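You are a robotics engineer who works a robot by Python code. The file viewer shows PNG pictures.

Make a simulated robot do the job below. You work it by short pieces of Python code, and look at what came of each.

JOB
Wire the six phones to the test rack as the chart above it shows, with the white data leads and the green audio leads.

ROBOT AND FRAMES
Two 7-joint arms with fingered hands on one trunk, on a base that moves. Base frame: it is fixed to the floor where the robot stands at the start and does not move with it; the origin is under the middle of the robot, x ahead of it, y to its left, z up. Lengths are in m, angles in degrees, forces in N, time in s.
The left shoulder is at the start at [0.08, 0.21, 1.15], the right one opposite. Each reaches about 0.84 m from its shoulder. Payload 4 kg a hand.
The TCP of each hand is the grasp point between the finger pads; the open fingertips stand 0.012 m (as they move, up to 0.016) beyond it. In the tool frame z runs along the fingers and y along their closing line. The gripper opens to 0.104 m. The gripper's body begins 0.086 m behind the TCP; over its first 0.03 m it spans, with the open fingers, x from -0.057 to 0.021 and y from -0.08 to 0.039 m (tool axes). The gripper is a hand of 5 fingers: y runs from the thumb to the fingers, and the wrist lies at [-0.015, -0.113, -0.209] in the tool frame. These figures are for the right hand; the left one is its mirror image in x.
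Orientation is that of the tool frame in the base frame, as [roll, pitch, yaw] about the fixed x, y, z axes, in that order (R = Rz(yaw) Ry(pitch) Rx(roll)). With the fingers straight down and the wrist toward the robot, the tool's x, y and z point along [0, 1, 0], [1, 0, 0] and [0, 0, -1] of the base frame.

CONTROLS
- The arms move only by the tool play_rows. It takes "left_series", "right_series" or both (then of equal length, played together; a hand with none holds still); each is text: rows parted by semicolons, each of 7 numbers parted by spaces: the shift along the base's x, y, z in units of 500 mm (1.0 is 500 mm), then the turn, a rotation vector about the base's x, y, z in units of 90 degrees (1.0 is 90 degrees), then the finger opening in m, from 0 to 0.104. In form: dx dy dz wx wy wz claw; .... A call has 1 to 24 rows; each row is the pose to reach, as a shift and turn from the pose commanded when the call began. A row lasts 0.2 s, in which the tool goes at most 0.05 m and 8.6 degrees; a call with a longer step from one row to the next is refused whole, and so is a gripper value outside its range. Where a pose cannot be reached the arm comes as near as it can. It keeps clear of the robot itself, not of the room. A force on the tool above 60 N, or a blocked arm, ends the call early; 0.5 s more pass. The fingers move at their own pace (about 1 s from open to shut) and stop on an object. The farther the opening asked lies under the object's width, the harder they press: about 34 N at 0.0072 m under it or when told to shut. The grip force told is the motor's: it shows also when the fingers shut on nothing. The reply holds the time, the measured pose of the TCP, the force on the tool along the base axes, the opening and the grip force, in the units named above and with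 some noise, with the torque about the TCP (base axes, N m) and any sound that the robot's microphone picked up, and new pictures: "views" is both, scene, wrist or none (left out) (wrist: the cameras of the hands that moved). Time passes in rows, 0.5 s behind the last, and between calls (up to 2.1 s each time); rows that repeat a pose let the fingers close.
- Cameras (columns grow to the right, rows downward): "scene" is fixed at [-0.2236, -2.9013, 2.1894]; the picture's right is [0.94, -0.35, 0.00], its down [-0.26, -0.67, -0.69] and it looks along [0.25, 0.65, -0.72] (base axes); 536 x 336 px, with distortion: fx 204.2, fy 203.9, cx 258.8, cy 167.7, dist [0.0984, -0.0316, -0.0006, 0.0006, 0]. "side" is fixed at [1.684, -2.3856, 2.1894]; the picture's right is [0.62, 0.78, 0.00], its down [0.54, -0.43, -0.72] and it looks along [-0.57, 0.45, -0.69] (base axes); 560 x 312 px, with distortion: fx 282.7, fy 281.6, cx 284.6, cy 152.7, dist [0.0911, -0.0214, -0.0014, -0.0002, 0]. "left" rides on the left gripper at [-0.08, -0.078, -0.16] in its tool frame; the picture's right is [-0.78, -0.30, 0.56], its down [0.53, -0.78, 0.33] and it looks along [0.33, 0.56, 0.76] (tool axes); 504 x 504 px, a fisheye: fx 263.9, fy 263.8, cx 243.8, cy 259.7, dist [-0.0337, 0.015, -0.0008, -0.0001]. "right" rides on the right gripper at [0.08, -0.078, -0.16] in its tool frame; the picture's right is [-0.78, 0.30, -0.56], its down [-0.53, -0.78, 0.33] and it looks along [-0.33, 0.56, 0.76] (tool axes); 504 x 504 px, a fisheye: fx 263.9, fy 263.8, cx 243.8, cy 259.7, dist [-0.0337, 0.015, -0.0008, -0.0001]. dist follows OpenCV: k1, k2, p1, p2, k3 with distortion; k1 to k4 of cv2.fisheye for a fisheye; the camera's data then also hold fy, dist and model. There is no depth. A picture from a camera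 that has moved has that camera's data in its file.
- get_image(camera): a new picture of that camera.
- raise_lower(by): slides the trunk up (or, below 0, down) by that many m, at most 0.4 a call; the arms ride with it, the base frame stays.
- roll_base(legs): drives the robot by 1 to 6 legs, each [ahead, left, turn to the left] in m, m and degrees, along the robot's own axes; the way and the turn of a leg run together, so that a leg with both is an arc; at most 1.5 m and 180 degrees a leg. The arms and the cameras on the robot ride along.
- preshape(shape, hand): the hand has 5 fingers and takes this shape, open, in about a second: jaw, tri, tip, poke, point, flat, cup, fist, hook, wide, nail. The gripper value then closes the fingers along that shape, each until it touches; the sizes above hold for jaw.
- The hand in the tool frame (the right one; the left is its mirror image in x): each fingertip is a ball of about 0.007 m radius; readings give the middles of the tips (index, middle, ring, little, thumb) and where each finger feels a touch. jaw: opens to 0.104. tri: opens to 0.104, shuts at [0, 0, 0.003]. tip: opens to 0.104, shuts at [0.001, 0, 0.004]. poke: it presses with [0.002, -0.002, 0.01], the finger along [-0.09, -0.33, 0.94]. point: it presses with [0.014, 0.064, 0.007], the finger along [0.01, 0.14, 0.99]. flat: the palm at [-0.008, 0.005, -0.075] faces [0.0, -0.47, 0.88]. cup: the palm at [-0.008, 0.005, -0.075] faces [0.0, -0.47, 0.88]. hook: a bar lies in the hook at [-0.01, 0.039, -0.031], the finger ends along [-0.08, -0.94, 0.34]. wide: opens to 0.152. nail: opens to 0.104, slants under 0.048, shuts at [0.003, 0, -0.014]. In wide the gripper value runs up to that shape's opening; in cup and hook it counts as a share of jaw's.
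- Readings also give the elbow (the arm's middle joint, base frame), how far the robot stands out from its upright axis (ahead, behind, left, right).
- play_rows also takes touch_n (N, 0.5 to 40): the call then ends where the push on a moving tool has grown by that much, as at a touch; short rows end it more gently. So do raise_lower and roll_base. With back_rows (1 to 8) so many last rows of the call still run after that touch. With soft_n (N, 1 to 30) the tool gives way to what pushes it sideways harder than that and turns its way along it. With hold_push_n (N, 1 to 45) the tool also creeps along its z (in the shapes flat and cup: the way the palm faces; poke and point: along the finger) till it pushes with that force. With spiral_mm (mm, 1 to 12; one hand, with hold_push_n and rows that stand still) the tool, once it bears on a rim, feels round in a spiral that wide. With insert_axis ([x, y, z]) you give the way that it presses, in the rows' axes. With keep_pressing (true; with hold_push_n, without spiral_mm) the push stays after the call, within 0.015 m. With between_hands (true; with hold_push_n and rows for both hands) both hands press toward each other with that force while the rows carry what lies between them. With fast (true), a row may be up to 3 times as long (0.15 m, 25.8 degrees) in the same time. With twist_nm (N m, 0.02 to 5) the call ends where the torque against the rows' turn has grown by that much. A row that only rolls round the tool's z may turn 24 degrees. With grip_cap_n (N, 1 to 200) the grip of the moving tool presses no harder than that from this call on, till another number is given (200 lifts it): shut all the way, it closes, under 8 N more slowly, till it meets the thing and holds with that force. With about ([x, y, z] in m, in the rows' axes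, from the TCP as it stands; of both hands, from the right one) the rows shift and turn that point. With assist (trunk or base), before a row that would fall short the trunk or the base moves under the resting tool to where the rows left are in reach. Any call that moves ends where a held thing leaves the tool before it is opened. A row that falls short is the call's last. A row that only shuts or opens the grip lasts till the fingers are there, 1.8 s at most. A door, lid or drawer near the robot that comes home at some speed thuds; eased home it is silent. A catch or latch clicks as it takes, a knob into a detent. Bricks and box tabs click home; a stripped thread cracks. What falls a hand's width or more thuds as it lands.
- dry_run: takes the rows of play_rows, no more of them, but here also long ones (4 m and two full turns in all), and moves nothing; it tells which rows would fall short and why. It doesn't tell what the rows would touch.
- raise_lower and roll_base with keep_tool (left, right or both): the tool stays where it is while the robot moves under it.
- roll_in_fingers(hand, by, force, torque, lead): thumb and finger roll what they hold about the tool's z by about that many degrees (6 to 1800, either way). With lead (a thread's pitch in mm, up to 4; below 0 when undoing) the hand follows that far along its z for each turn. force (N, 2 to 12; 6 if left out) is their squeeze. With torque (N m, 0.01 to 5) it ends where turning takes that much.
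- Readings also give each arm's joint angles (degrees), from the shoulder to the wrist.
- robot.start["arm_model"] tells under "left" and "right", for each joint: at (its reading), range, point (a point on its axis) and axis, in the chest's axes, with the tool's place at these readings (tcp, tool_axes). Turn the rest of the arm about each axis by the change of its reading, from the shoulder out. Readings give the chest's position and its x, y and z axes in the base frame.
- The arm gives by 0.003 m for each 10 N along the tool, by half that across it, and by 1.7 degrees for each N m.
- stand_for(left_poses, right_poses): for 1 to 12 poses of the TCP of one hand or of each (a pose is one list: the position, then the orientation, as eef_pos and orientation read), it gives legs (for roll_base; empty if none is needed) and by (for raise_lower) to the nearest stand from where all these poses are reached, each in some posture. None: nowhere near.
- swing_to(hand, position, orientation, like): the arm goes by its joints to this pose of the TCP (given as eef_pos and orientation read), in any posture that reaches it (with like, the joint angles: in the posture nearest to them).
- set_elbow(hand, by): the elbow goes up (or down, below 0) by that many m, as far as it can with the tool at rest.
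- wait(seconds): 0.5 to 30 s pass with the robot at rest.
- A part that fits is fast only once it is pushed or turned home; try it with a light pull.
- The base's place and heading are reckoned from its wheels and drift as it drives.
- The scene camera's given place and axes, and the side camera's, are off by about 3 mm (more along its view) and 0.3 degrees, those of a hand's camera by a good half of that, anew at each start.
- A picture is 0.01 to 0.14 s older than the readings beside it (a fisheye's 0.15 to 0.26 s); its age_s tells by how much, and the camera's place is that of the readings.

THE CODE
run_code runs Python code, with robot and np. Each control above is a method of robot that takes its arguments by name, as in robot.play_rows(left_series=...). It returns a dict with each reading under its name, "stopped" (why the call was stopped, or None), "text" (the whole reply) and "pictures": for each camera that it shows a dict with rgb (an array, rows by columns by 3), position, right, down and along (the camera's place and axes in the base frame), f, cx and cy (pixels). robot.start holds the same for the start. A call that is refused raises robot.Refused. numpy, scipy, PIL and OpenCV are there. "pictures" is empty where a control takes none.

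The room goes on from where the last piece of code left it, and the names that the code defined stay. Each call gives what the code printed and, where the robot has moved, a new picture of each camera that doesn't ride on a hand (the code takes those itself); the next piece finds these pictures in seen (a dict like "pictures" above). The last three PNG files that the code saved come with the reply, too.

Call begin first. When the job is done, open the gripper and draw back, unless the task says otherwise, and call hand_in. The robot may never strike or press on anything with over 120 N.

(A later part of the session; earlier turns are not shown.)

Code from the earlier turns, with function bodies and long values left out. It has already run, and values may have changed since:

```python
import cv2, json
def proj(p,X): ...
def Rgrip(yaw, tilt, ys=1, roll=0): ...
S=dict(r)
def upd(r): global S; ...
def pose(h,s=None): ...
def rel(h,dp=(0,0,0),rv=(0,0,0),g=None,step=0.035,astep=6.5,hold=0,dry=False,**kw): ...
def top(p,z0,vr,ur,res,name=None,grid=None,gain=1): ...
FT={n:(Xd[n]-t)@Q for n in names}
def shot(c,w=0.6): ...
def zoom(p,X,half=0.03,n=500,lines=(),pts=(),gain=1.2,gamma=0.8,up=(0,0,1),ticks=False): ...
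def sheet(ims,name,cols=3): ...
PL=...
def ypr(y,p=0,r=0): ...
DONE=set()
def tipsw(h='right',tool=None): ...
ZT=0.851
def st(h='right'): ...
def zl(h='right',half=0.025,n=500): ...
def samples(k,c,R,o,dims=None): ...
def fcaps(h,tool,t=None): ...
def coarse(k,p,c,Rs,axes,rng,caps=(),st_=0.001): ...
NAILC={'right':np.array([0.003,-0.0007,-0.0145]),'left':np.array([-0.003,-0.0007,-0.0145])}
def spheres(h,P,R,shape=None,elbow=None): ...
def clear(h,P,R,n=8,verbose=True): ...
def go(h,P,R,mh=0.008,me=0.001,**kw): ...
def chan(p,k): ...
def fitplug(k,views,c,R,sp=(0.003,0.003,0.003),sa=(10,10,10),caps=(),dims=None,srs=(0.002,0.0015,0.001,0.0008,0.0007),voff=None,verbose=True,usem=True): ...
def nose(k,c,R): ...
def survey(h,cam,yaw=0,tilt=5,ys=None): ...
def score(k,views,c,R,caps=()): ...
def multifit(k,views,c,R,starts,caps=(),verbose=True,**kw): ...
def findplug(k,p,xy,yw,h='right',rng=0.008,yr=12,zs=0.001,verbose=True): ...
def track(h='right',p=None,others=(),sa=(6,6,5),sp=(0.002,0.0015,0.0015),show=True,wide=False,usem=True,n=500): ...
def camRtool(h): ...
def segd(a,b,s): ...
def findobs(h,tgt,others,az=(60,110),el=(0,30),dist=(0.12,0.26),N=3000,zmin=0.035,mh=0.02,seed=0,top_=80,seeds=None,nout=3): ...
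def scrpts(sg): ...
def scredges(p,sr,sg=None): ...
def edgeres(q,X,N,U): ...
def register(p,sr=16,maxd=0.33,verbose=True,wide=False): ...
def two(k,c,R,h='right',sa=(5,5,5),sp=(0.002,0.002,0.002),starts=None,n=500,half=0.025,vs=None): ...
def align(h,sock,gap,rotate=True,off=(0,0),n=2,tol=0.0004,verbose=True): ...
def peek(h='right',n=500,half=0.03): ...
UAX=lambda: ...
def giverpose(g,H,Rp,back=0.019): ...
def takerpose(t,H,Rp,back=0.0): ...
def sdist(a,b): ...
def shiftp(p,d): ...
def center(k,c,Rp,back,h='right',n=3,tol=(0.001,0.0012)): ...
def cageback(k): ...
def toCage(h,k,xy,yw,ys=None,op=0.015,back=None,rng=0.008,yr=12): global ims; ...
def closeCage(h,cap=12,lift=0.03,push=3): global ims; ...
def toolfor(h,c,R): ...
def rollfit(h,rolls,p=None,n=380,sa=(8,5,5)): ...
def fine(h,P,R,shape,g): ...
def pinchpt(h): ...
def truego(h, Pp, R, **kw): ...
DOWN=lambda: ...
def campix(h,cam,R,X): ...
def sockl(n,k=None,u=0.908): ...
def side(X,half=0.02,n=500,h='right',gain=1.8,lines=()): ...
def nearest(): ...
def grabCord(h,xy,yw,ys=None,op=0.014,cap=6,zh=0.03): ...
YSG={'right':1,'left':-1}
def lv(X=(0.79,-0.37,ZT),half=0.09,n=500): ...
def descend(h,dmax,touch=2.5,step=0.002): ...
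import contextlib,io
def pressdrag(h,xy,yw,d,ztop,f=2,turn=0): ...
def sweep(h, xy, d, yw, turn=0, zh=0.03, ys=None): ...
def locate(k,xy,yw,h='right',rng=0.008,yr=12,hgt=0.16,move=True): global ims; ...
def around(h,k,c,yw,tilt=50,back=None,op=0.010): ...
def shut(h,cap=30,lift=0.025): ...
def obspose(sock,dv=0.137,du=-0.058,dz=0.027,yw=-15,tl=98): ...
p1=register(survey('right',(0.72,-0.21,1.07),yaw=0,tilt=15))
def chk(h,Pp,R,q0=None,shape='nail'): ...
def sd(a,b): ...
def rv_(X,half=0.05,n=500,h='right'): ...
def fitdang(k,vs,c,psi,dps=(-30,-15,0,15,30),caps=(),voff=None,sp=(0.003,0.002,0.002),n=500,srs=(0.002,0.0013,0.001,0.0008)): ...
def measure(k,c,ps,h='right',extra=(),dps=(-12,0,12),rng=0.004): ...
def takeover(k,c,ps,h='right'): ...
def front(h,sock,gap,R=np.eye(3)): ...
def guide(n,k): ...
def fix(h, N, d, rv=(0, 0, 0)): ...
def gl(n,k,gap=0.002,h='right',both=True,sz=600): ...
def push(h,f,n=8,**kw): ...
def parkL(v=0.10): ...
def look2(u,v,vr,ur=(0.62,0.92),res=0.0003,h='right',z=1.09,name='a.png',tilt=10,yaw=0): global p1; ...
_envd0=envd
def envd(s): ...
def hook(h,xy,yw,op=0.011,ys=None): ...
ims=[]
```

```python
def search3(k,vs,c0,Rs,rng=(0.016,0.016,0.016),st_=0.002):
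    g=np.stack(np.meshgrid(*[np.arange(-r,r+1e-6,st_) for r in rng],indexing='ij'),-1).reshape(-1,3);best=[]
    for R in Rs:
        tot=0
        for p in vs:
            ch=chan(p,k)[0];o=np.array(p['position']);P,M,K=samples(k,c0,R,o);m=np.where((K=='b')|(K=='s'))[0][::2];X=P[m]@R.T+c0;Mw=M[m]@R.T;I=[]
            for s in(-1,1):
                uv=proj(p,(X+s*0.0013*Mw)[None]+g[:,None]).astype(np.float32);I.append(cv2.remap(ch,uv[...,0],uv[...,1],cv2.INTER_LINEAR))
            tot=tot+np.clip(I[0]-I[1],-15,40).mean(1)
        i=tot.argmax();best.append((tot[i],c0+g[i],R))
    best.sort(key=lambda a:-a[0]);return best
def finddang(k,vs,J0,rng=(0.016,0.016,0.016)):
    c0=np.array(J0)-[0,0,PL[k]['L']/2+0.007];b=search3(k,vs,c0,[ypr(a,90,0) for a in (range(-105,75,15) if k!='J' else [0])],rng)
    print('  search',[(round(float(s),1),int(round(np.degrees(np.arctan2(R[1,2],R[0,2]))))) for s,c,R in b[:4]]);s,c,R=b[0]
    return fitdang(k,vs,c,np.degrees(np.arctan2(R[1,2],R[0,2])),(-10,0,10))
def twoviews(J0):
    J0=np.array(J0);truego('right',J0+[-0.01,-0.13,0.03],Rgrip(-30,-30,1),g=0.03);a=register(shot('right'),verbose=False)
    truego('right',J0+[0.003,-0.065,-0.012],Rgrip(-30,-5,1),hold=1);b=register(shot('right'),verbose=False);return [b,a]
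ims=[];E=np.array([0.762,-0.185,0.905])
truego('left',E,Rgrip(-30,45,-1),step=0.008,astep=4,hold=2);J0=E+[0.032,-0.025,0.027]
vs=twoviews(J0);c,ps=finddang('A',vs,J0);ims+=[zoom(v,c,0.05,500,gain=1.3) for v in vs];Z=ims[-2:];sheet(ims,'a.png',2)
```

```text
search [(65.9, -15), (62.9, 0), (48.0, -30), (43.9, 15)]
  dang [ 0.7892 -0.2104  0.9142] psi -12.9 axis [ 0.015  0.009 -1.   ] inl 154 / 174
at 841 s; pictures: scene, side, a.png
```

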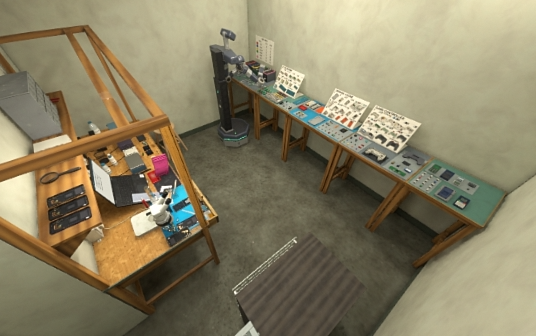

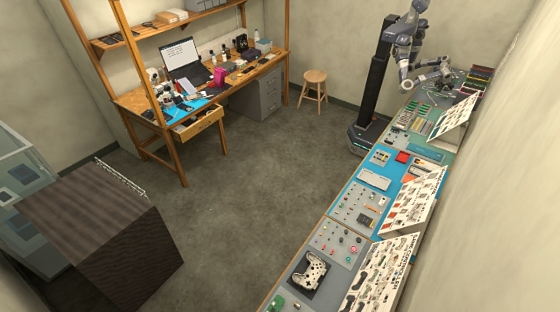

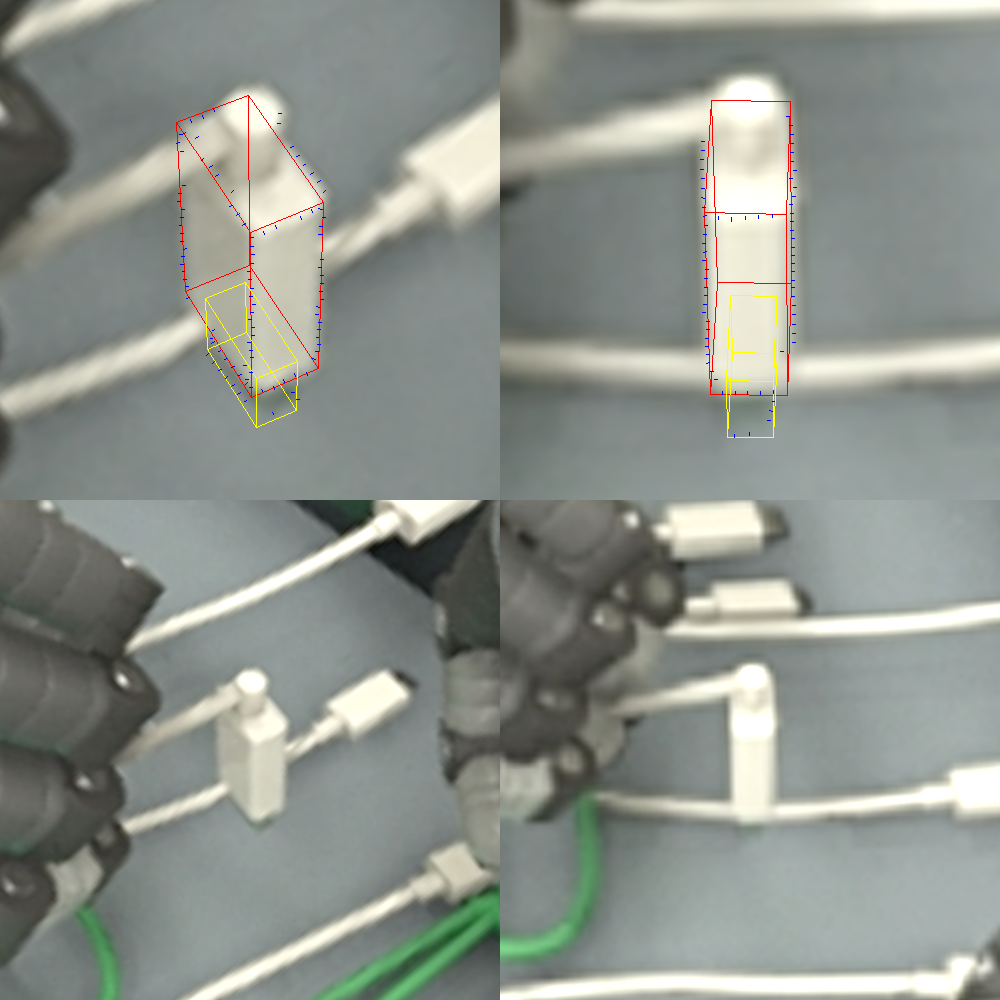

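```python
def measure(k,c,ps,h='right',dps=(0,)):
    p=register(shot(h,0.6),verbose=False);caps=fcaps(h,p['tool']);R=ypr(ps,90,0);c0=c.copy()
    g=np.arange(-0.004,0.00401,0.0005);s,c1,_=coarse(k,p,c,[R],[R[:,2],R[:,1]*0.3],0.004,caps,0.0005);p['abs']=False
    c1,R1=fitplug(k,[p],c+R[:,2]*((c1-c)@R[:,2]),R,sp=(0.0004,0.0004,0.002),sa=(4,0.5,0.5),caps=caps,srs=(0.0013,0.001,0.0008),verbose=False)
    c=c+R[:,2]*((c1-c)@R[:,2]);tp=tipsw(h,p['tool']);e=(tp-c)@R
    print('  tips in plug frame mm (along,side,up)',(e*1e3).round(1).tolist(),'shift %.1f'%((c-c0)@R[:,2]*1e3),'psi %.1f'%np.degrees(np.arctan2(R1[1,2],R1[0,2])),p['ok']);measure.p=p
    measure.im=zoom(p,c,0.028,500,pts=tp,gain=1.3);return c,ps,(p['tool'][0]+p['tool'][1]@NAILC[h]-c)@R
def straddle(k,c,ps,back=0.0045,tl=-30,up=0.001,h='right'):
    Rt=Rgrip(ps,tl,1);Pp=c+[0,0,back];fw=ypr(ps)[:,0];sd_=ypr(ps)[:,1];R=ypr(ps,90,0);W=PL[k]['W']
    truego(h,Pp+fw*0.012-sd_*0.05+[0,0,0.04],Rt,g=W+0.014)
    truego(h,Pp+fw*0.012+[0,0,0.04],Rt,mh=0.003)
    truego(h,Pp+fw*(up+0.001),Rt,step=0.008,hold=2,mh=0.0)
    rel(h,g=W+0.006,hold=1)
    for i in range(4):
        c,ps,e=measure(k,c,ps);d=np.array([-back,0,up])-e;print('   off',(d*1e3).round(1))
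        if abs(d[0])<0.0015 and abs(d[1])<0.002 and abs(d[2])<0.0006 or i==3: break
        rel(h,R@d*0.8,hold=2)
    ims.append(measure.im);return c,ps
ims=[];c,ps=straddle('A',c,ps);sheet(ims,'a.png')
```

```text
clear right {'hand': 0.018}
  clear right {'rack': 0.014, 'hand': 0.014}
  tips in plug frame mm (along,side,up) [[-3.8, 19.2, -1.8], [-5.2, -18.2, -0.8]] shift 2.3 psi -11.6 True
   off [ 0.2 -0.   2.2]
  tips in plug frame mm (along,side,up) [[-3.3, 18.7, 0.8], [-4.9, -18.6, 1.9]] shift -0.4 psi -11.4 True
   off [-0.2  0.4 -0.5]
at 849 s; pictures: scene, side, a.png
```

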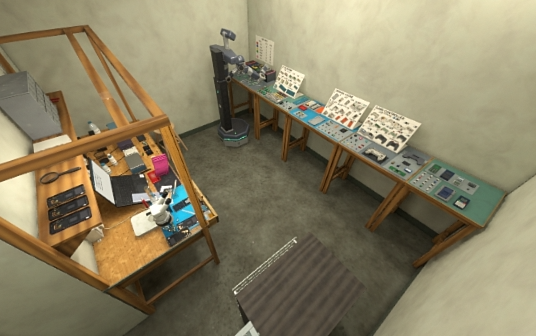

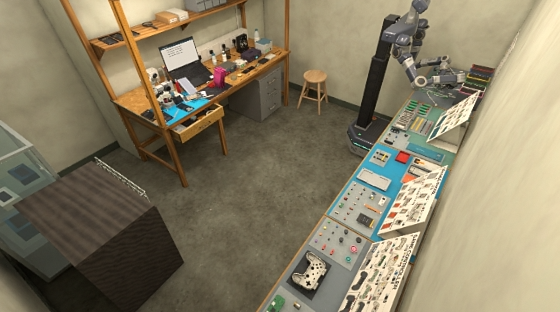

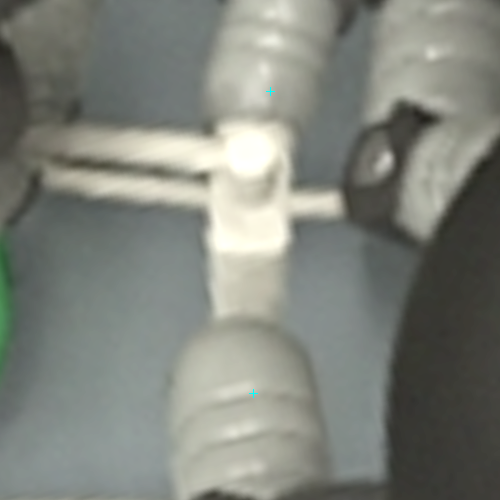

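```python
def takeit(k,c,ps,cap=12):
    rel('right',g=0,hold=3,grip_cap_n=5);st();rel('right',hold=2,grip_cap_n=cap);st();zl();takeover(k,c,ps)
    rel('left',g=0.022,hold=1);P,R=pose('left');rel('left',-R[:,2]*0.03,step=0.01)
    go('left',pose('left')[0]+[0.0,0.10,0.06],R,mh=0.003);st()
def present(sock,gap=0.008,R=np.eye(3)):
    P,Rt=front('right',sock,0.03,R);go('right',P+[-0.02,0,0.012],Rt,step=0.01,astep=6)
    P,Rt=front('right',sock,gap,R);go('right',P,Rt,step=0.01,hold=1,me=-0.004);st()
def observe(sock,**kw):
    Pl,Rl=obspose(sock,**kw);go('left',Pl+[-0.03,0.06,0.05],Rl);go('left',Pl+[0,0.03,0.02],Rl);go('left',Pl,Rl,hold=1)
ims=[];takeit('A',c,ps);present('6');observe('6',dv=0.16,du=-0.055,dz=0.05,tl=92);ims=ims[:0];gl('6','A',0.008);sheet(ims,'a.png')
```

```text
p [ 0.7866 -0.2077  0.904 ] F [-0.   0.3 -0.2] w 0.0117 gf 4.8 tips [0.0033, 0.0132, -0.0137] [0.0027, -0.0151, -0.0157] touch [[0.0018, 0.0069, -0.013], None, None, None, [0.0019, -0.0087, -0.0141]]
  p [ 0.7866 -0.2077  0.904 ] F [-0.   0.4 -0.2] w 0.0104 gf 12.3 tips [0.0042, 0.0116, -0.013] [0.002, -0.0149, -0.0152] touch [[0.0006, 0.0072, -0.0106], None, None, None, [0.0014, -0.0094, -0.0117]]
  in tool [  1.7  -1.5 -10.3]
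  p [ 0.7867 -0.2073  0.9039] F [ 0.5 -0.8  0.4] w 0.0104 gf 11.9 tips [0.0042, 0.0116, -0.013] [0.0019, -0.0138, -0.0155] touch [[0.0019, 0.007, -0.0116], None, None, None, [0.0006, -0.0087, -0.0108]]
  clear right {'plugs': 0.002}
  p [ 0.8854 -0.2065  0.8924] F [-0.1  0.3 -0.2] w 0.0102 gf 11.9 tips [0.0044, 0.0117, -0.0127] [0.0023, -0.015, -0.0143] touch [[0.0009, 0.0071, -0.011], None, None, None, [0.0013, -0.0087, -0.0105]]
  reg True True
  p [ 0.8858 -0.2067  0.8923] F [ 0.  -0.1  0.3] w 0.0102 gf 12.2 tips [0.0044, 0.0117, -0.0127] [0.0023, -0.015, -0.0143] touch [[0.001, 0.007, -0.0109], None, None, None, [0.0005, -0.009, -0.0111]]
at 866 s; pictures: scene, side, a.png
```

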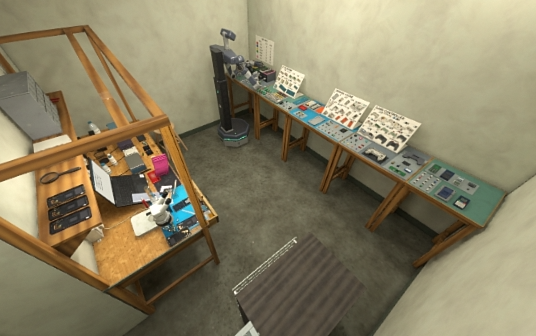

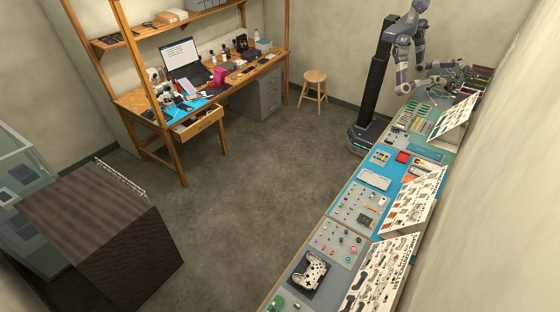

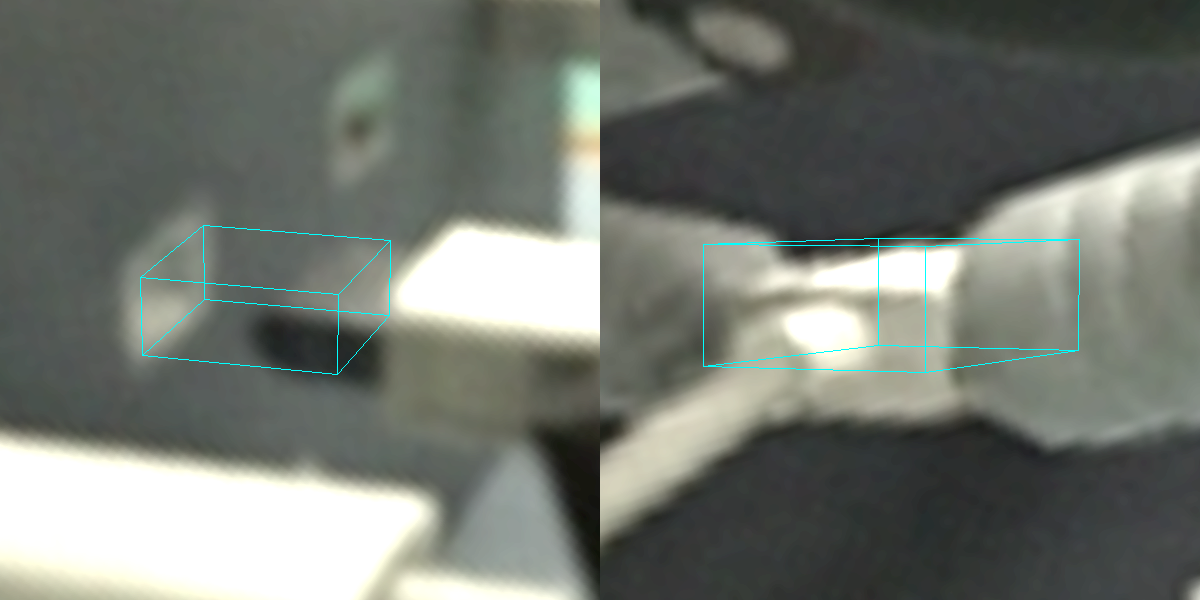

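```python
ims=[];fix('right',FT['6']+[-0.007,0,-0.001],(4,0.8,0.8),(1,4,0));gl('6','A',0.0025);sheet(ims,'a.png')
```

```text
reg True True
  p [ 0.888  -0.204   0.8938] F [ 0.1  0.2 -0.2] w 0.0102 gf 11.4 tips [0.0044, 0.0117, -0.0127] [0.0023, -0.015, -0.0143] touch [[0.0016, 0.0068, -0.0114], None, None, None, [0.0015, -0.0088, -0.0112]]
at 868 s; pictures: scene, side, a.png
```

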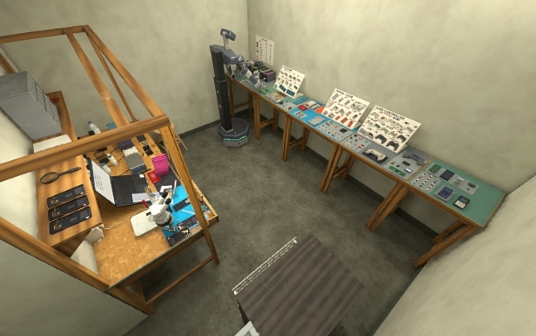

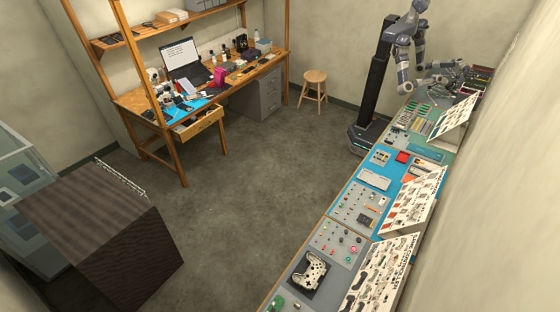

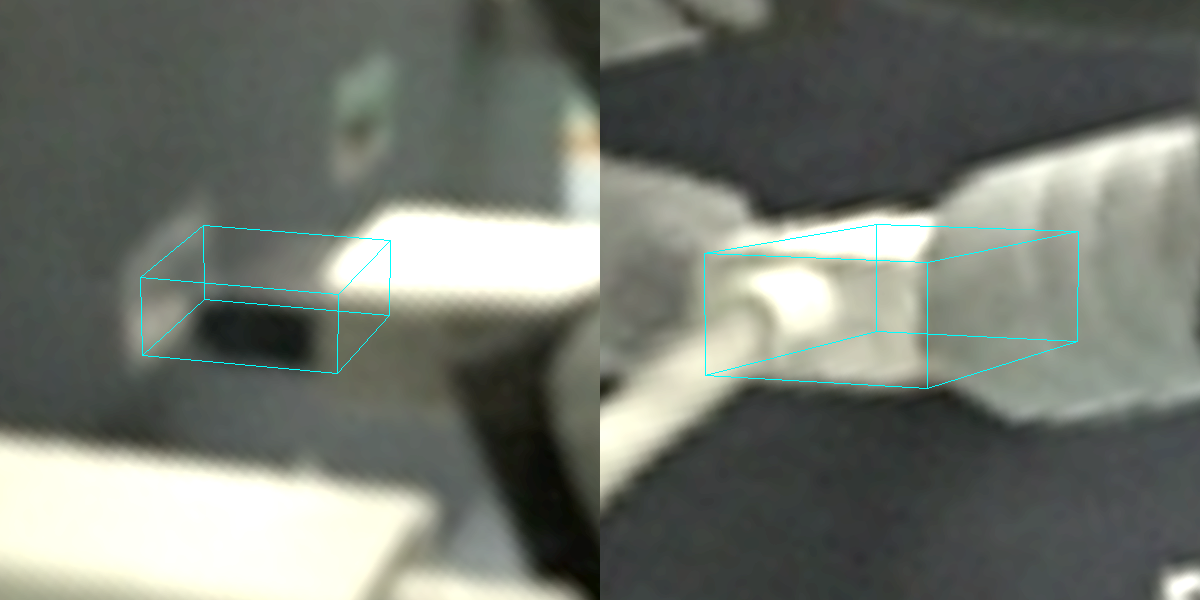

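```python
def trueP(h='right'): return register(shot(h,0.5),verbose=False)['tool'][0]
def insert(n,k,gap,h='right',f=17,auto=True,view=True):
    P0=trueP(h);push(h,2.5,6);push(h,6,8,grip_cap_n=22);d=(trueP(h)-P0)*1e3;print('  advance',d.round(1),'gap',gap*1e3)
    if view: gl(n,k,gap-d[0]*1e-3,h)
    if not auto or d[0]<gap*1e3+2.2: print('  NOT IN?');return False
    r=push(h,f,12,grip_cap_n=30);d=(trueP(h)-P0)*1e3;print('  advance',d.round(1));return 'snap' in r['text'] or 'click' in r['text']
def letgo(n,k,h='right',op=None,back=(-0.02,0,0.012),view=True):
    push(h,1,6,grip_cap_n=12);rel(h,g=op or PL[k]['W']+0.004,hold=2);st(h);rel(h,back,step=0.006);DONE.add(n)
    if view: gl(n,k,-PL[k]['l'],h)
ims=[];ok=insert('6','A',0.003)
if ok: letgo('6','A',op=0.017)
sheet(ims,'a.png',2)
```

```text
push 2.5 moved mm [ 6.7 -0.2 -0.1] F [-0.7  0.3 -0.1] w 0.0102 gf 12.2
  push 6 moved mm [ 0.8 -0.8  0.1] F [-4.8 -1.4  0.3] w 0.0102 gf 22.0
  advance [7.8 0.2 0.7] gap 3.0
  reg True True
  p [ 0.8956 -0.205   0.894 ] F [-4.9 -1.6  0.5] w 0.0102 gf 22.1 tips [0.0032, 0.0122, -0.014] [0.0023, -0.015, -0.0143] touch [[-0.0002, 0.0072, -0.0087], None, None, None, [-0.0001, -0.0087, -0.0091]]
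  > heard: snap
  push 17 moved mm [7.5 1.5 0.6] F [-13.5  -4.    0.9] w 0.0105 gf 30.4
  advance [16.8  1.   1.4]
  push 1 moved mm [-1.5 -0.8  0.1] F [-4.2 -1.6  1.1] w 0.01 gf 12.2
  p [ 0.9016 -0.2047  0.8945] F [-0.6 -1.7  1.1] w 0.0158 gf 0.0 tips [0.0034, 0.0143, -0.0142] [0.0029, -0.0168, -0.0151] touch [[0.0065, 0.0395, -0.0189], None, None, None, None]
  reg True True
  p [ 0.8808 -0.2031  0.9067] F [0.3 0.3 0.1] w 0.0173 gf 0.1 tips [0.003, 0.0166, -0.0145] [0.0029, -0.0168, -0.0151] touch None
at 882 s; pictures: scene, side, a.png
```

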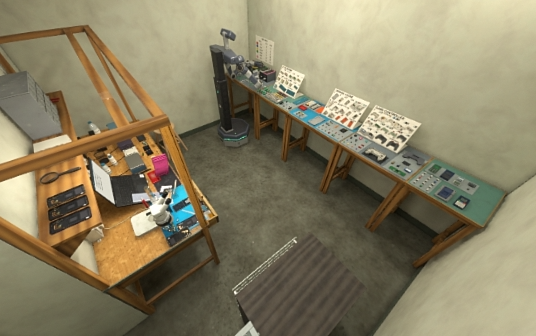

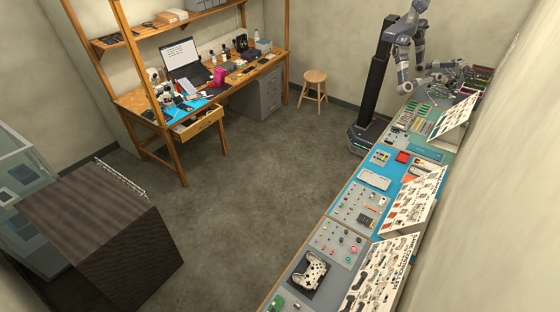

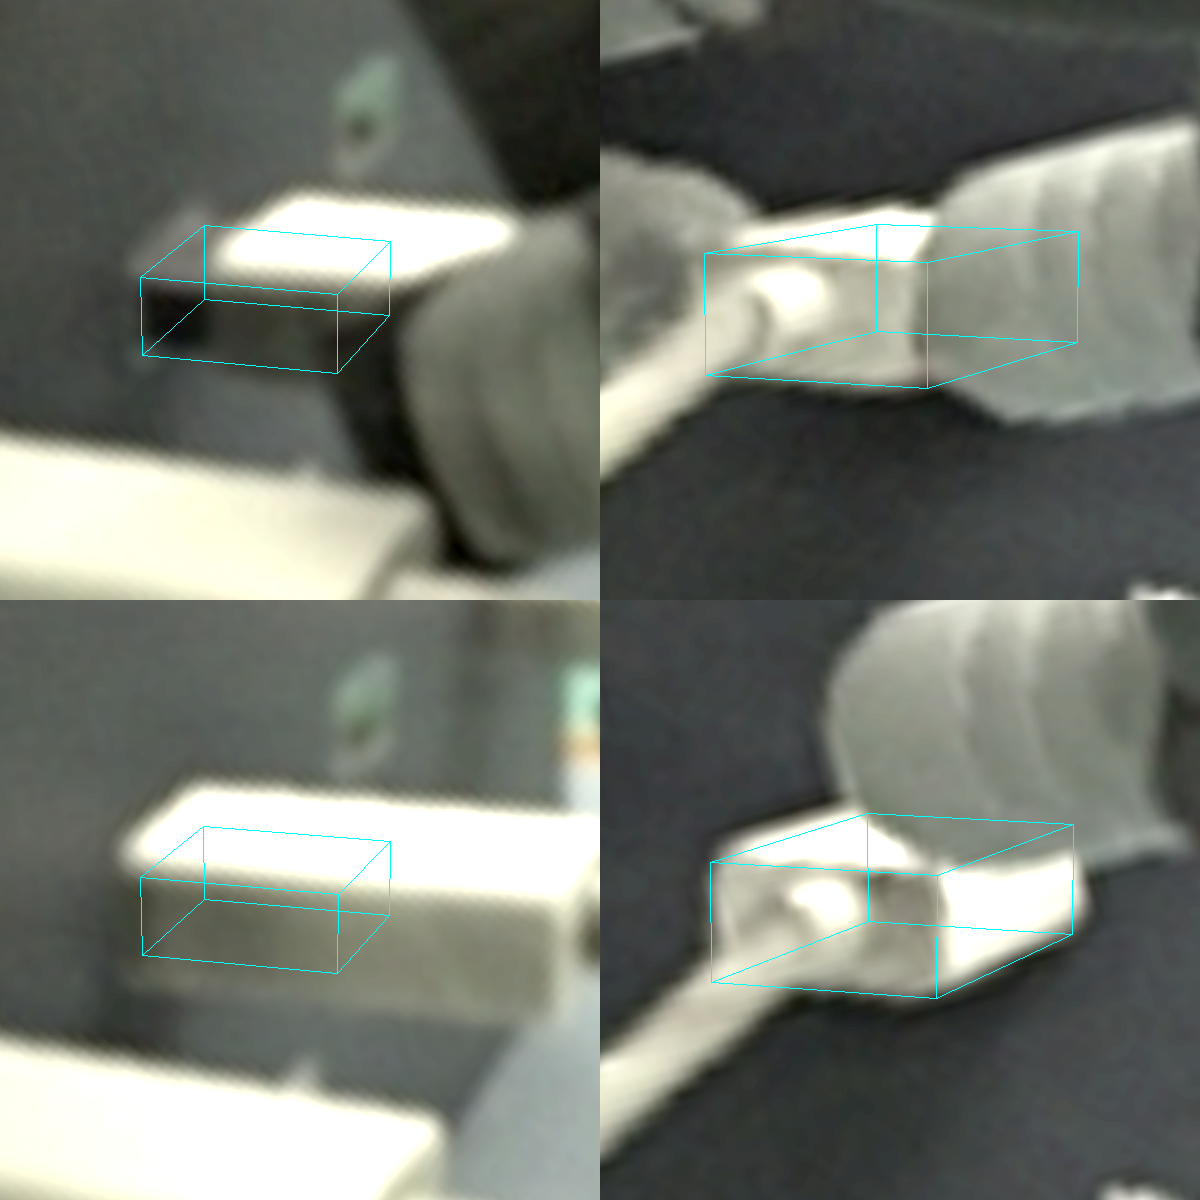

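```python
parkL();rel('right',[-0.02,0,0.08])
upd(robot.preshape(shape='tri',hand='right'))
for g in (0.02,0.009,0.0):
    rel('right',g=g,hold=2,grip_cap_n=8);print(g,S['right_fingertips'])
rel('right',g=0.03)
look2(0.71,-0.27,(-0.44,0.0),res=0.00035)
```

```text
0.02 [[0.009, 0.0156, 0.0038], [-0.009, 0.0173, 0.0042], [-0.0252, -0.0076, -0.0539], [-0.0365, -0.0081, -0.061], [0.0001, -0.0182, 0.003]]
0.009 [[0.0092, 0.0116, 0.0046], [-0.0088, 0.0107, 0.0041], [-0.025, -0.0071, -0.0558], [-0.0371, -0.0077, -0.0615], [-0.0007, -0.0121, 0.0025]]
0.0 [[0.0088, 0.0026, 0.0032], [-0.0093, 0.0029, 0.0028], [-0.0253, -0.0081, -0.0595], [-0.0363, -0.0074, -0.0657], [-0.0006, -0.0041, 0.0028]]
reg right 5 13 dTCP mm [ 0.3 -1.8  1.8] drot [ 0.03 -0.01 -0.04] med 0.23
at 896 s; pictures: scene, side, a.png
```

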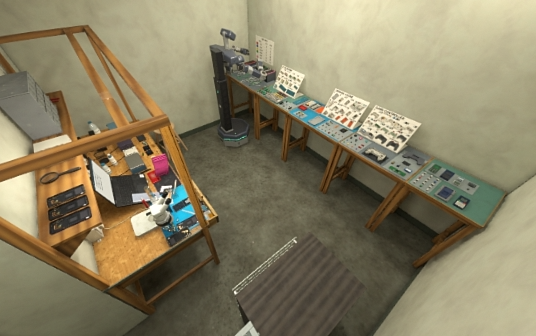

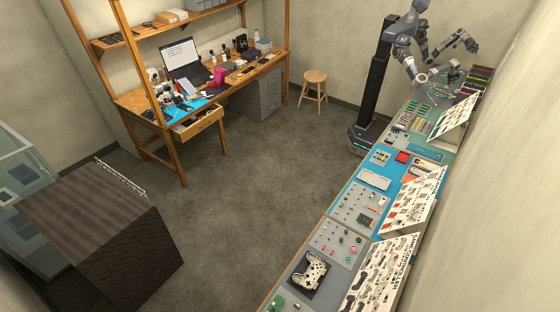

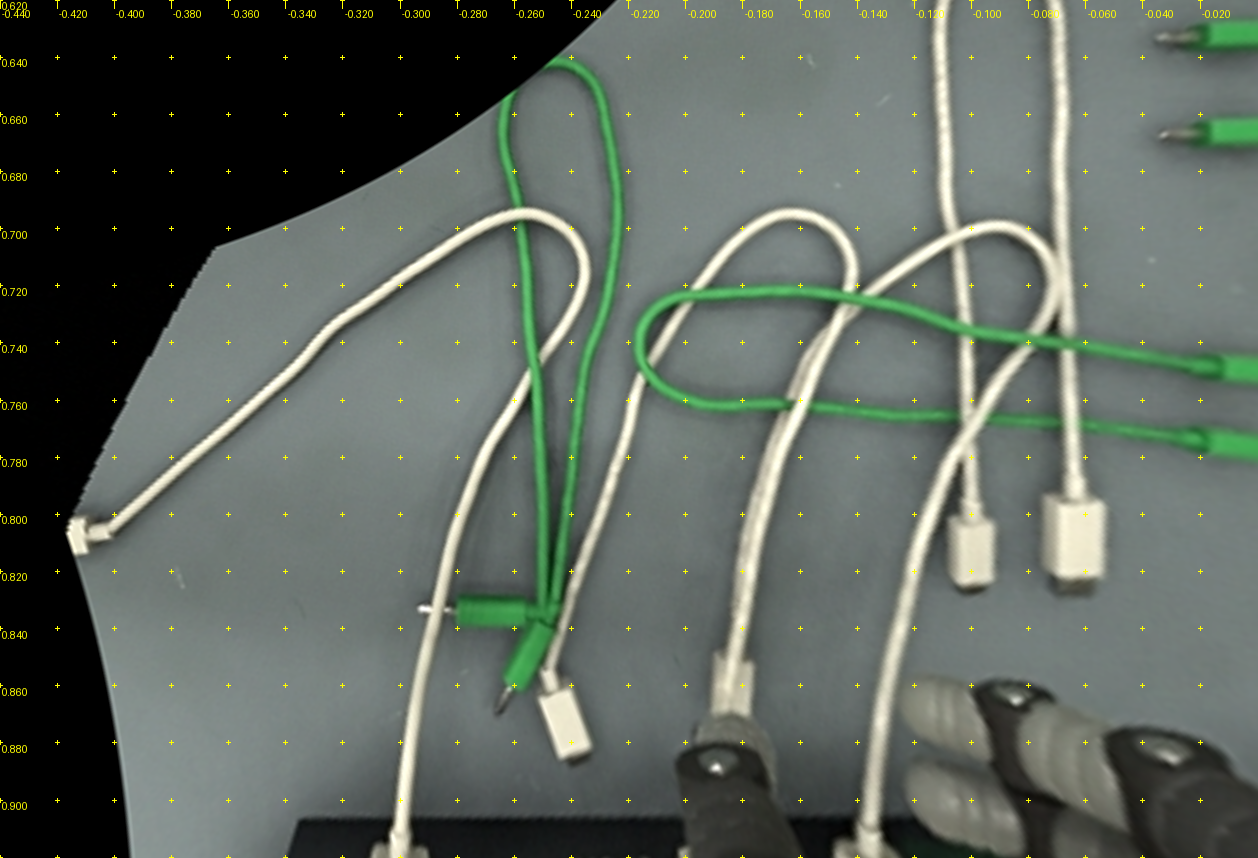

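```python
ims=[]
sweep('right',(0.783,-0.2325),(0.004,0.045),-10)
sweep('right',(0.772,-0.2445),(0.002,0.022),-5)
look2(0.71,-0.27,(-0.36,-0.1),res=0.0003)
```

```text
clear right {'table': 0.009}
  p [ 0.7842 -0.2311  0.8623] F [-0.1  0.3  2.2] w 0.0 gf 4.5 tips [0.0033, 0.0017, 0.0038] [-0.001, -0.0077, 0.0023] touch None
  p [ 0.7869 -0.1854  0.8615] F [0.6 0.1 0.9] w 0.0 gf 4.7 tips [0.0031, 0.0009, 0.0029] [-0.0012, -0.0078, 0.0025] touch None
  clear right {'table': 0.009}
  p [ 0.7728 -0.2428  0.8631] F [0.9 0.2 1.6] w 0.0 gf 4.6 tips [0.0021, 0.0013, 0.003] [-0.0007, -0.0077, 0.0028] touch None
  p [ 0.7743 -0.2208  0.8616] F [-0.6 -1.3  1. ] w 0.0 gf 5.0 tips [0.0021, 0.0013, 0.003] [-0.0007, -0.0077, 0.0028] touch None
reg right 6 12 dTCP mm [ 1.2 -2.1  0.4] drot [-0.02 -0.01 -0.02] med 0.2
at 922 s; pictures: scene, side, a.png
```

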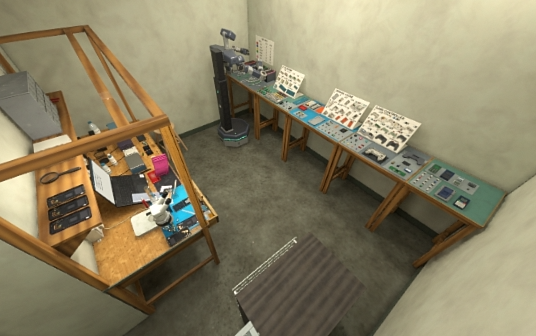

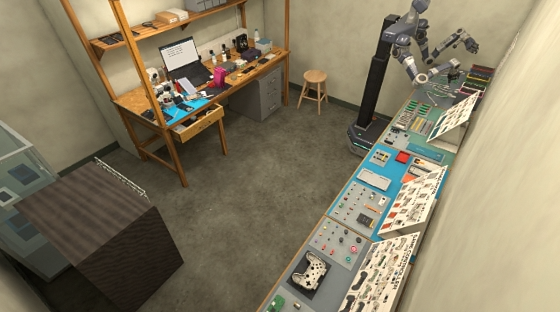

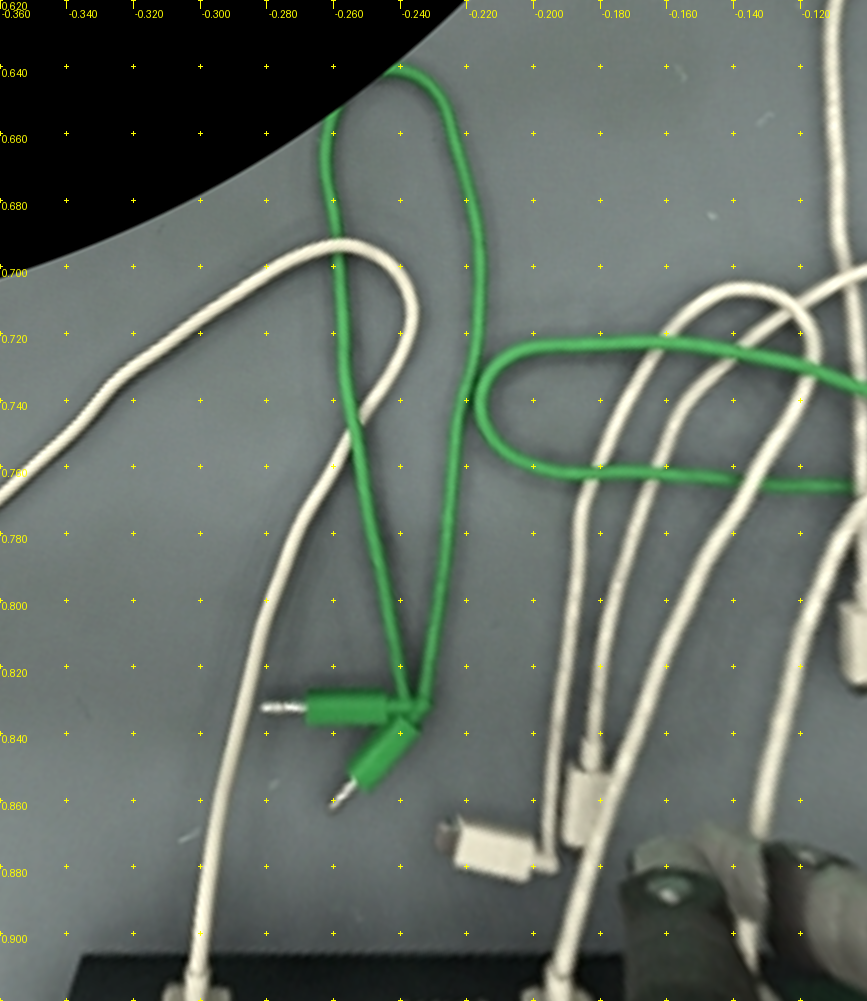

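```python
ims=[]
upd(robot.preshape(shape='nail',hand='right'))
truego('right',[0.79,-0.37,0.97],Rgrip(-30,-25,1),g=0.03)
truego('left',[0.78,-0.18,0.99],Rgrip(-4,10,-1),g=0.009)
hook('left',(0.782,-0.2268),-4,op=0.009);rv_([0.81,-0.24,0.87],0.06)
sheet(ims,'a.png')
```

```text
goto err [ 0.0021  0.003  -0.0018]
  clear left {'table': 0.011}
  hook err mm [0.9 0.9 0. ] False
  p [ 0.7859 -0.2303  0.8454] F [ 0.2 -0.2  2.6] w 0.0097 gf 0.1 tips [-0.0032, 0.0115, -0.0134] [-0.0032, -0.0118, -0.0149] touch None
  p [ 0.7855 -0.2291  0.8447] F [-0.1 -0.9  3.2] w 0.0002 gf 5.5 tips [-0.0037, 0.0054, -0.0125] [-0.003, -0.0079, -0.015] touch None
at 939 s; pictures: scene, side, a.png
```

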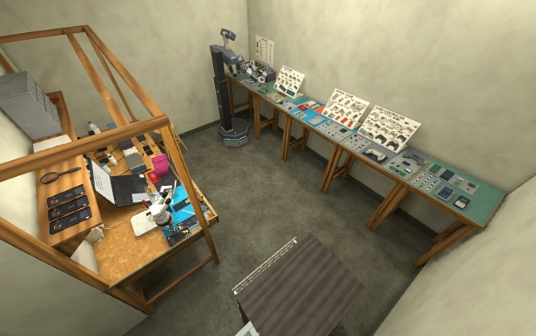

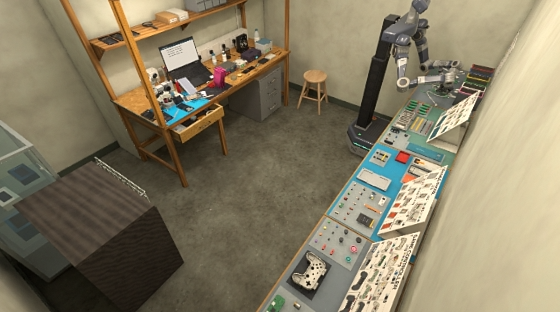

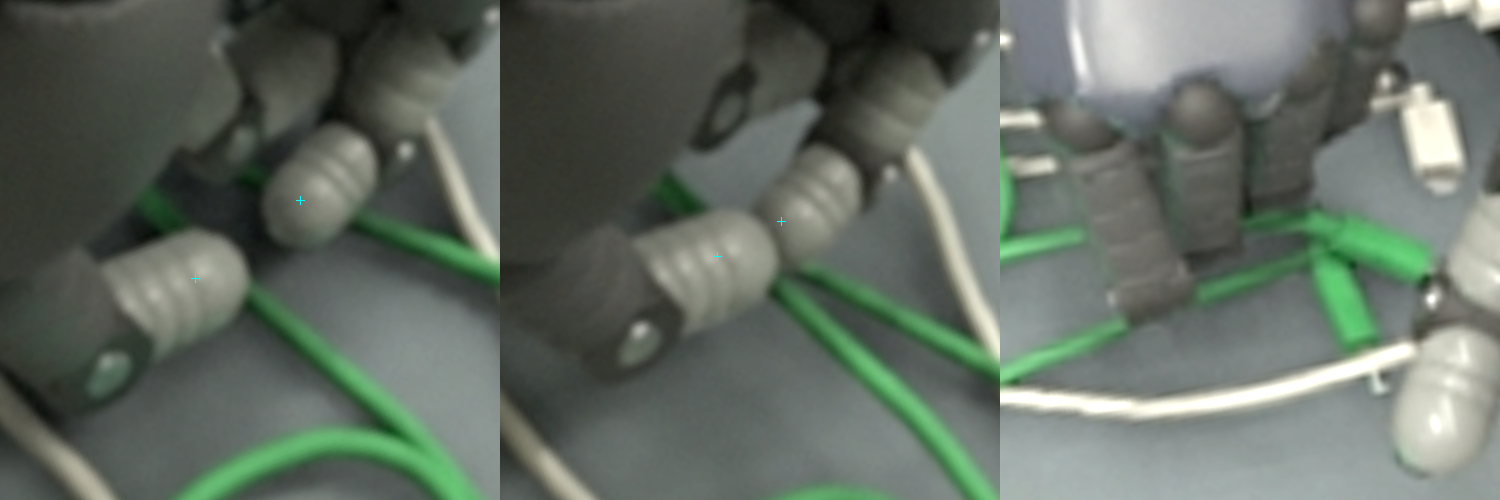

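```python
ims=[];rel('left',[0,0,0.02],step=0.007);zl('left',0.04);rv_([0.81,-0.24,0.88],0.06);sheet(ims,'a.png')
```

```text
at 940 s; pictures: scene, side, a.png
```

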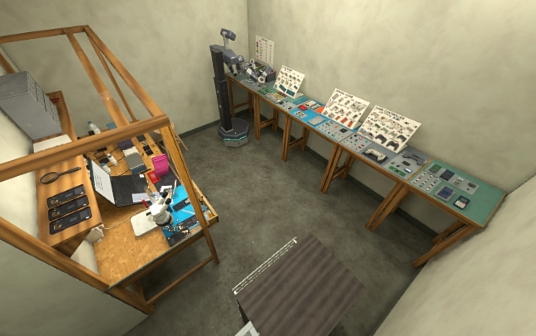

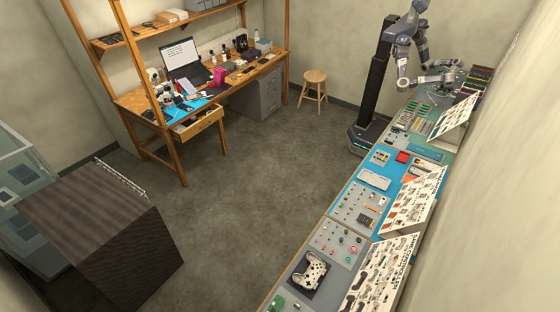

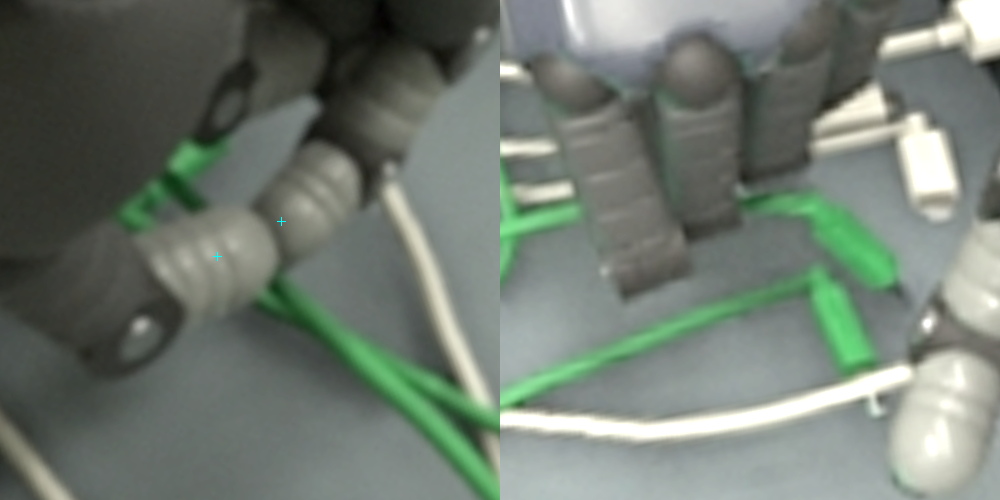

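```python
ims=[];E=np.array([0.765,-0.20,0.91])
truego('left',E,Rgrip(-30,45,-1),step=0.008,astep=4,hold=2);J0=E+[0.037,-0.027,0.02]
vs=twoviews(J0);c,ps=finddang('J',vs,J0,rng=(0.016,0.016,0.022));ims+=[zoom(v,c,0.05,500,gain=1.3) for v in vs];Z=ims[-2:];sheet(ims,'a.png',2)
```

```text
search [(78.0, 0)]
  dang [ 0.8075 -0.2322  0.9021] psi 8.9 axis [ 0.001  0.003 -1.   ] inl 87 / 121
at 948 s; pictures: scene, side, a.png
```

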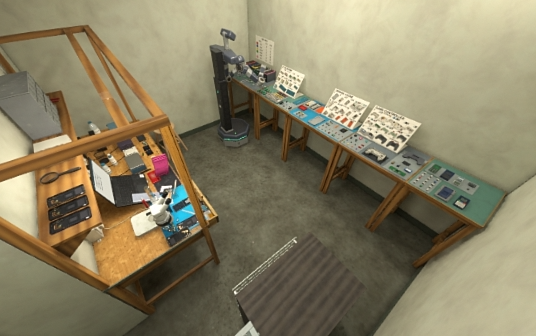

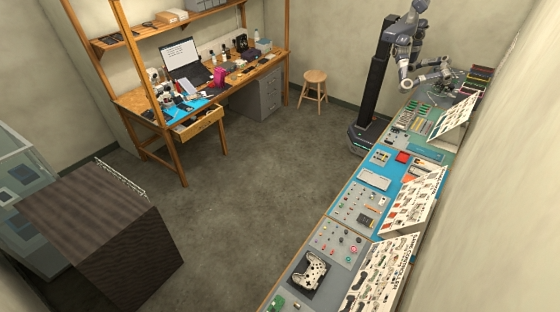

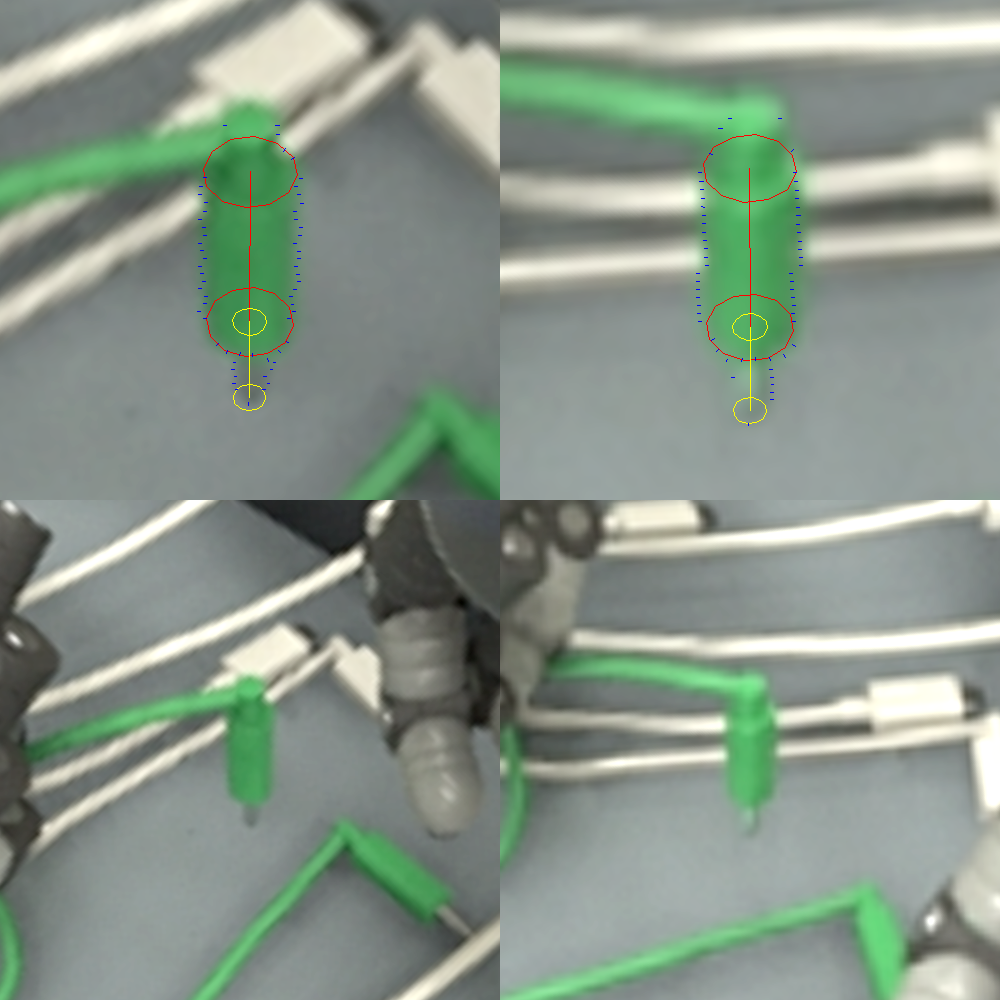

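```python
ims=[];ps=-35;c,ps=straddle('J',c,ps,back=0.004,up=0.0011)
rel('right',g=0,hold=3,grip_cap_n=5);st();zl()
rel('right',hold=2,grip_cap_n=12);st();zl()
for i in range(3): upd(robot.wait(seconds=4.5));zl();st()
sheet(ims,'a.png')
```

```text
clear right {'rack': 0.005}
  clear right {'rack': -0.0}
Traceback (most recent call last):
  File "code150", line 2, in <module>
    ims=[];ps=-35;c,ps=straddle('J',c,ps,back=0.004,up=0.0011)
                       ~~~~~~~~^^^^^^^^^^^^^^^^^^^^^^^^^^^^^^^
  File "code141", line 13, in straddle
    truego(h,Pp+fw*(up+0.001),Rt,step=0.008,hold=2,mh=0.0)
    ~~~~~~^^^^^^^^^^^^^^^^^^^^^^^^^^^^^^^^^^^^^^^^^^^^^^^^
  File "code78", line 6, in truego
    return go(h,np.array(Pp)-R@pinchpt(h)-OFF[h],R,**kw)
  File "code48", line 33, in go
    if m['hand']<mh or min(v for k,v in m.items() if k!='hand')<me: raise RuntimeError('too close')
                                                                    ^^^^^^^^^^^^^^^^^^^^^^^^^^^^^^^
RuntimeError: too close
at 950 s; pictures: scene, side
```

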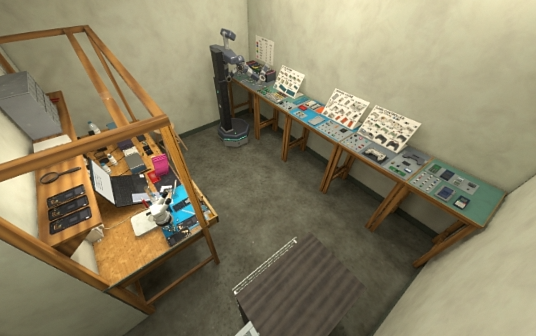

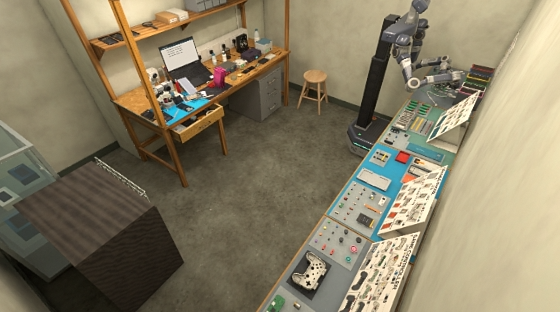

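```python
ims=[];rel('right',[-0.005,-0.06,0.0]);rel('left',[-0.02,0,0.012],step=0.007,hold=1);J0=c+[-0.02,0,0.012+0.019]
vs=twoviews(J0);c,ps=finddang('J',vs,J0);ims=[]
ps=-35;c,ps=straddle('J',c,ps,back=0.004,up=0.0011)
rel('right',g=0,hold=3,grip_cap_n=5);st();zl()
rel('right',hold=2,grip_cap_n=12);st();zl()
for i in range(3): upd(robot.wait(seconds=4.5));zl();st()
sheet(ims,'a.png')
```

```text
clear right {'rack': 0.012}
  search [(77.8, 0)]
  dang [ 0.7889 -0.2288  0.9062] psi -3.6 axis [ 0.008 -0.001 -1.   ] inl 92 / 116
  clear right {'rack': 0.017}
  tips in plug frame mm (along,side,up) [[-5.0, 15.7, 0.2], [-5.9, -15.4, 1.9]] shift 1.4 psi -35.0 True
   off [ 2.4 -0.1  0.3]
  tips in plug frame mm (along,side,up) [[-2.3, 14.4, -0.8], [-3.3, -16.7, 0.9]] shift 0.2 psi -35.0 True
   off [-0.2  1.2  1.3]
  tips in plug frame mm (along,side,up) [[-2.8, 16.0, 0.3], [-3.8, -15.1, 2.0]] shift 0.2 psi -35.0 True
   off [ 0.3 -0.4  0.2]
  p [ 0.7868 -0.2258  0.8955] F [0.1 0.1 0.1] w 0.0026 gf 4.5 tips [0.0043, 0.0069, -0.0132] [0.0023, -0.0132, -0.0156] touch [[-0.0007, 0.0023, -0.0081], None, None, None, [-0.0014, -0.0073, -0.0069]]
  p [ 0.7868 -0.2257  0.8955] F [0.3 0.  0.1] w 0.0011 gf 11.7 tips [0.0048, 0.0069, -0.0134] [0.001, -0.0121, -0.0152] touch [[0.0006, 0.0019, -0.0069], None, None, None, [-0.0007, -0.0067, -0.0068]]
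  p [ 0.7867 -0.2258  0.8955] F [-0.3  0.2  0.2] w 0.0011 gf 12.1 tips [0.0048, 0.0069, -0.0134] [0.0023, -0.0124, -0.0151] touch [[0.0012, 0.002, -0.0068], None, None, None, [-0.0015, -0.0072, -0.0073]]
  p [ 0.7867 -0.2258  0.8955] F [-0.2  0.9 -0. ] w 0.0011 gf 11.4 tips [0.0048, 0.0069, -0.0134] [0.0023, -0.0124, -0.0151] touch [[0.0007, 0.0015, -0.0071], None, None, None, [-0.0009, -0.0077, -0.0071]]
  p [ 0.7868 -0.2257  0.8955] F [ 0.1  0.7 -0.1] w 0.0011 gf 12.1 tips [0.0048, 0.0069, -0.0134] [0.0023, -0.0124, -0.0151] touch [[0.001, 0.0019, -0.007], None, None, None, [-0.0011, -0.0071, -0.0064]]
at 984 s; pictures: scene, side, a.png
```

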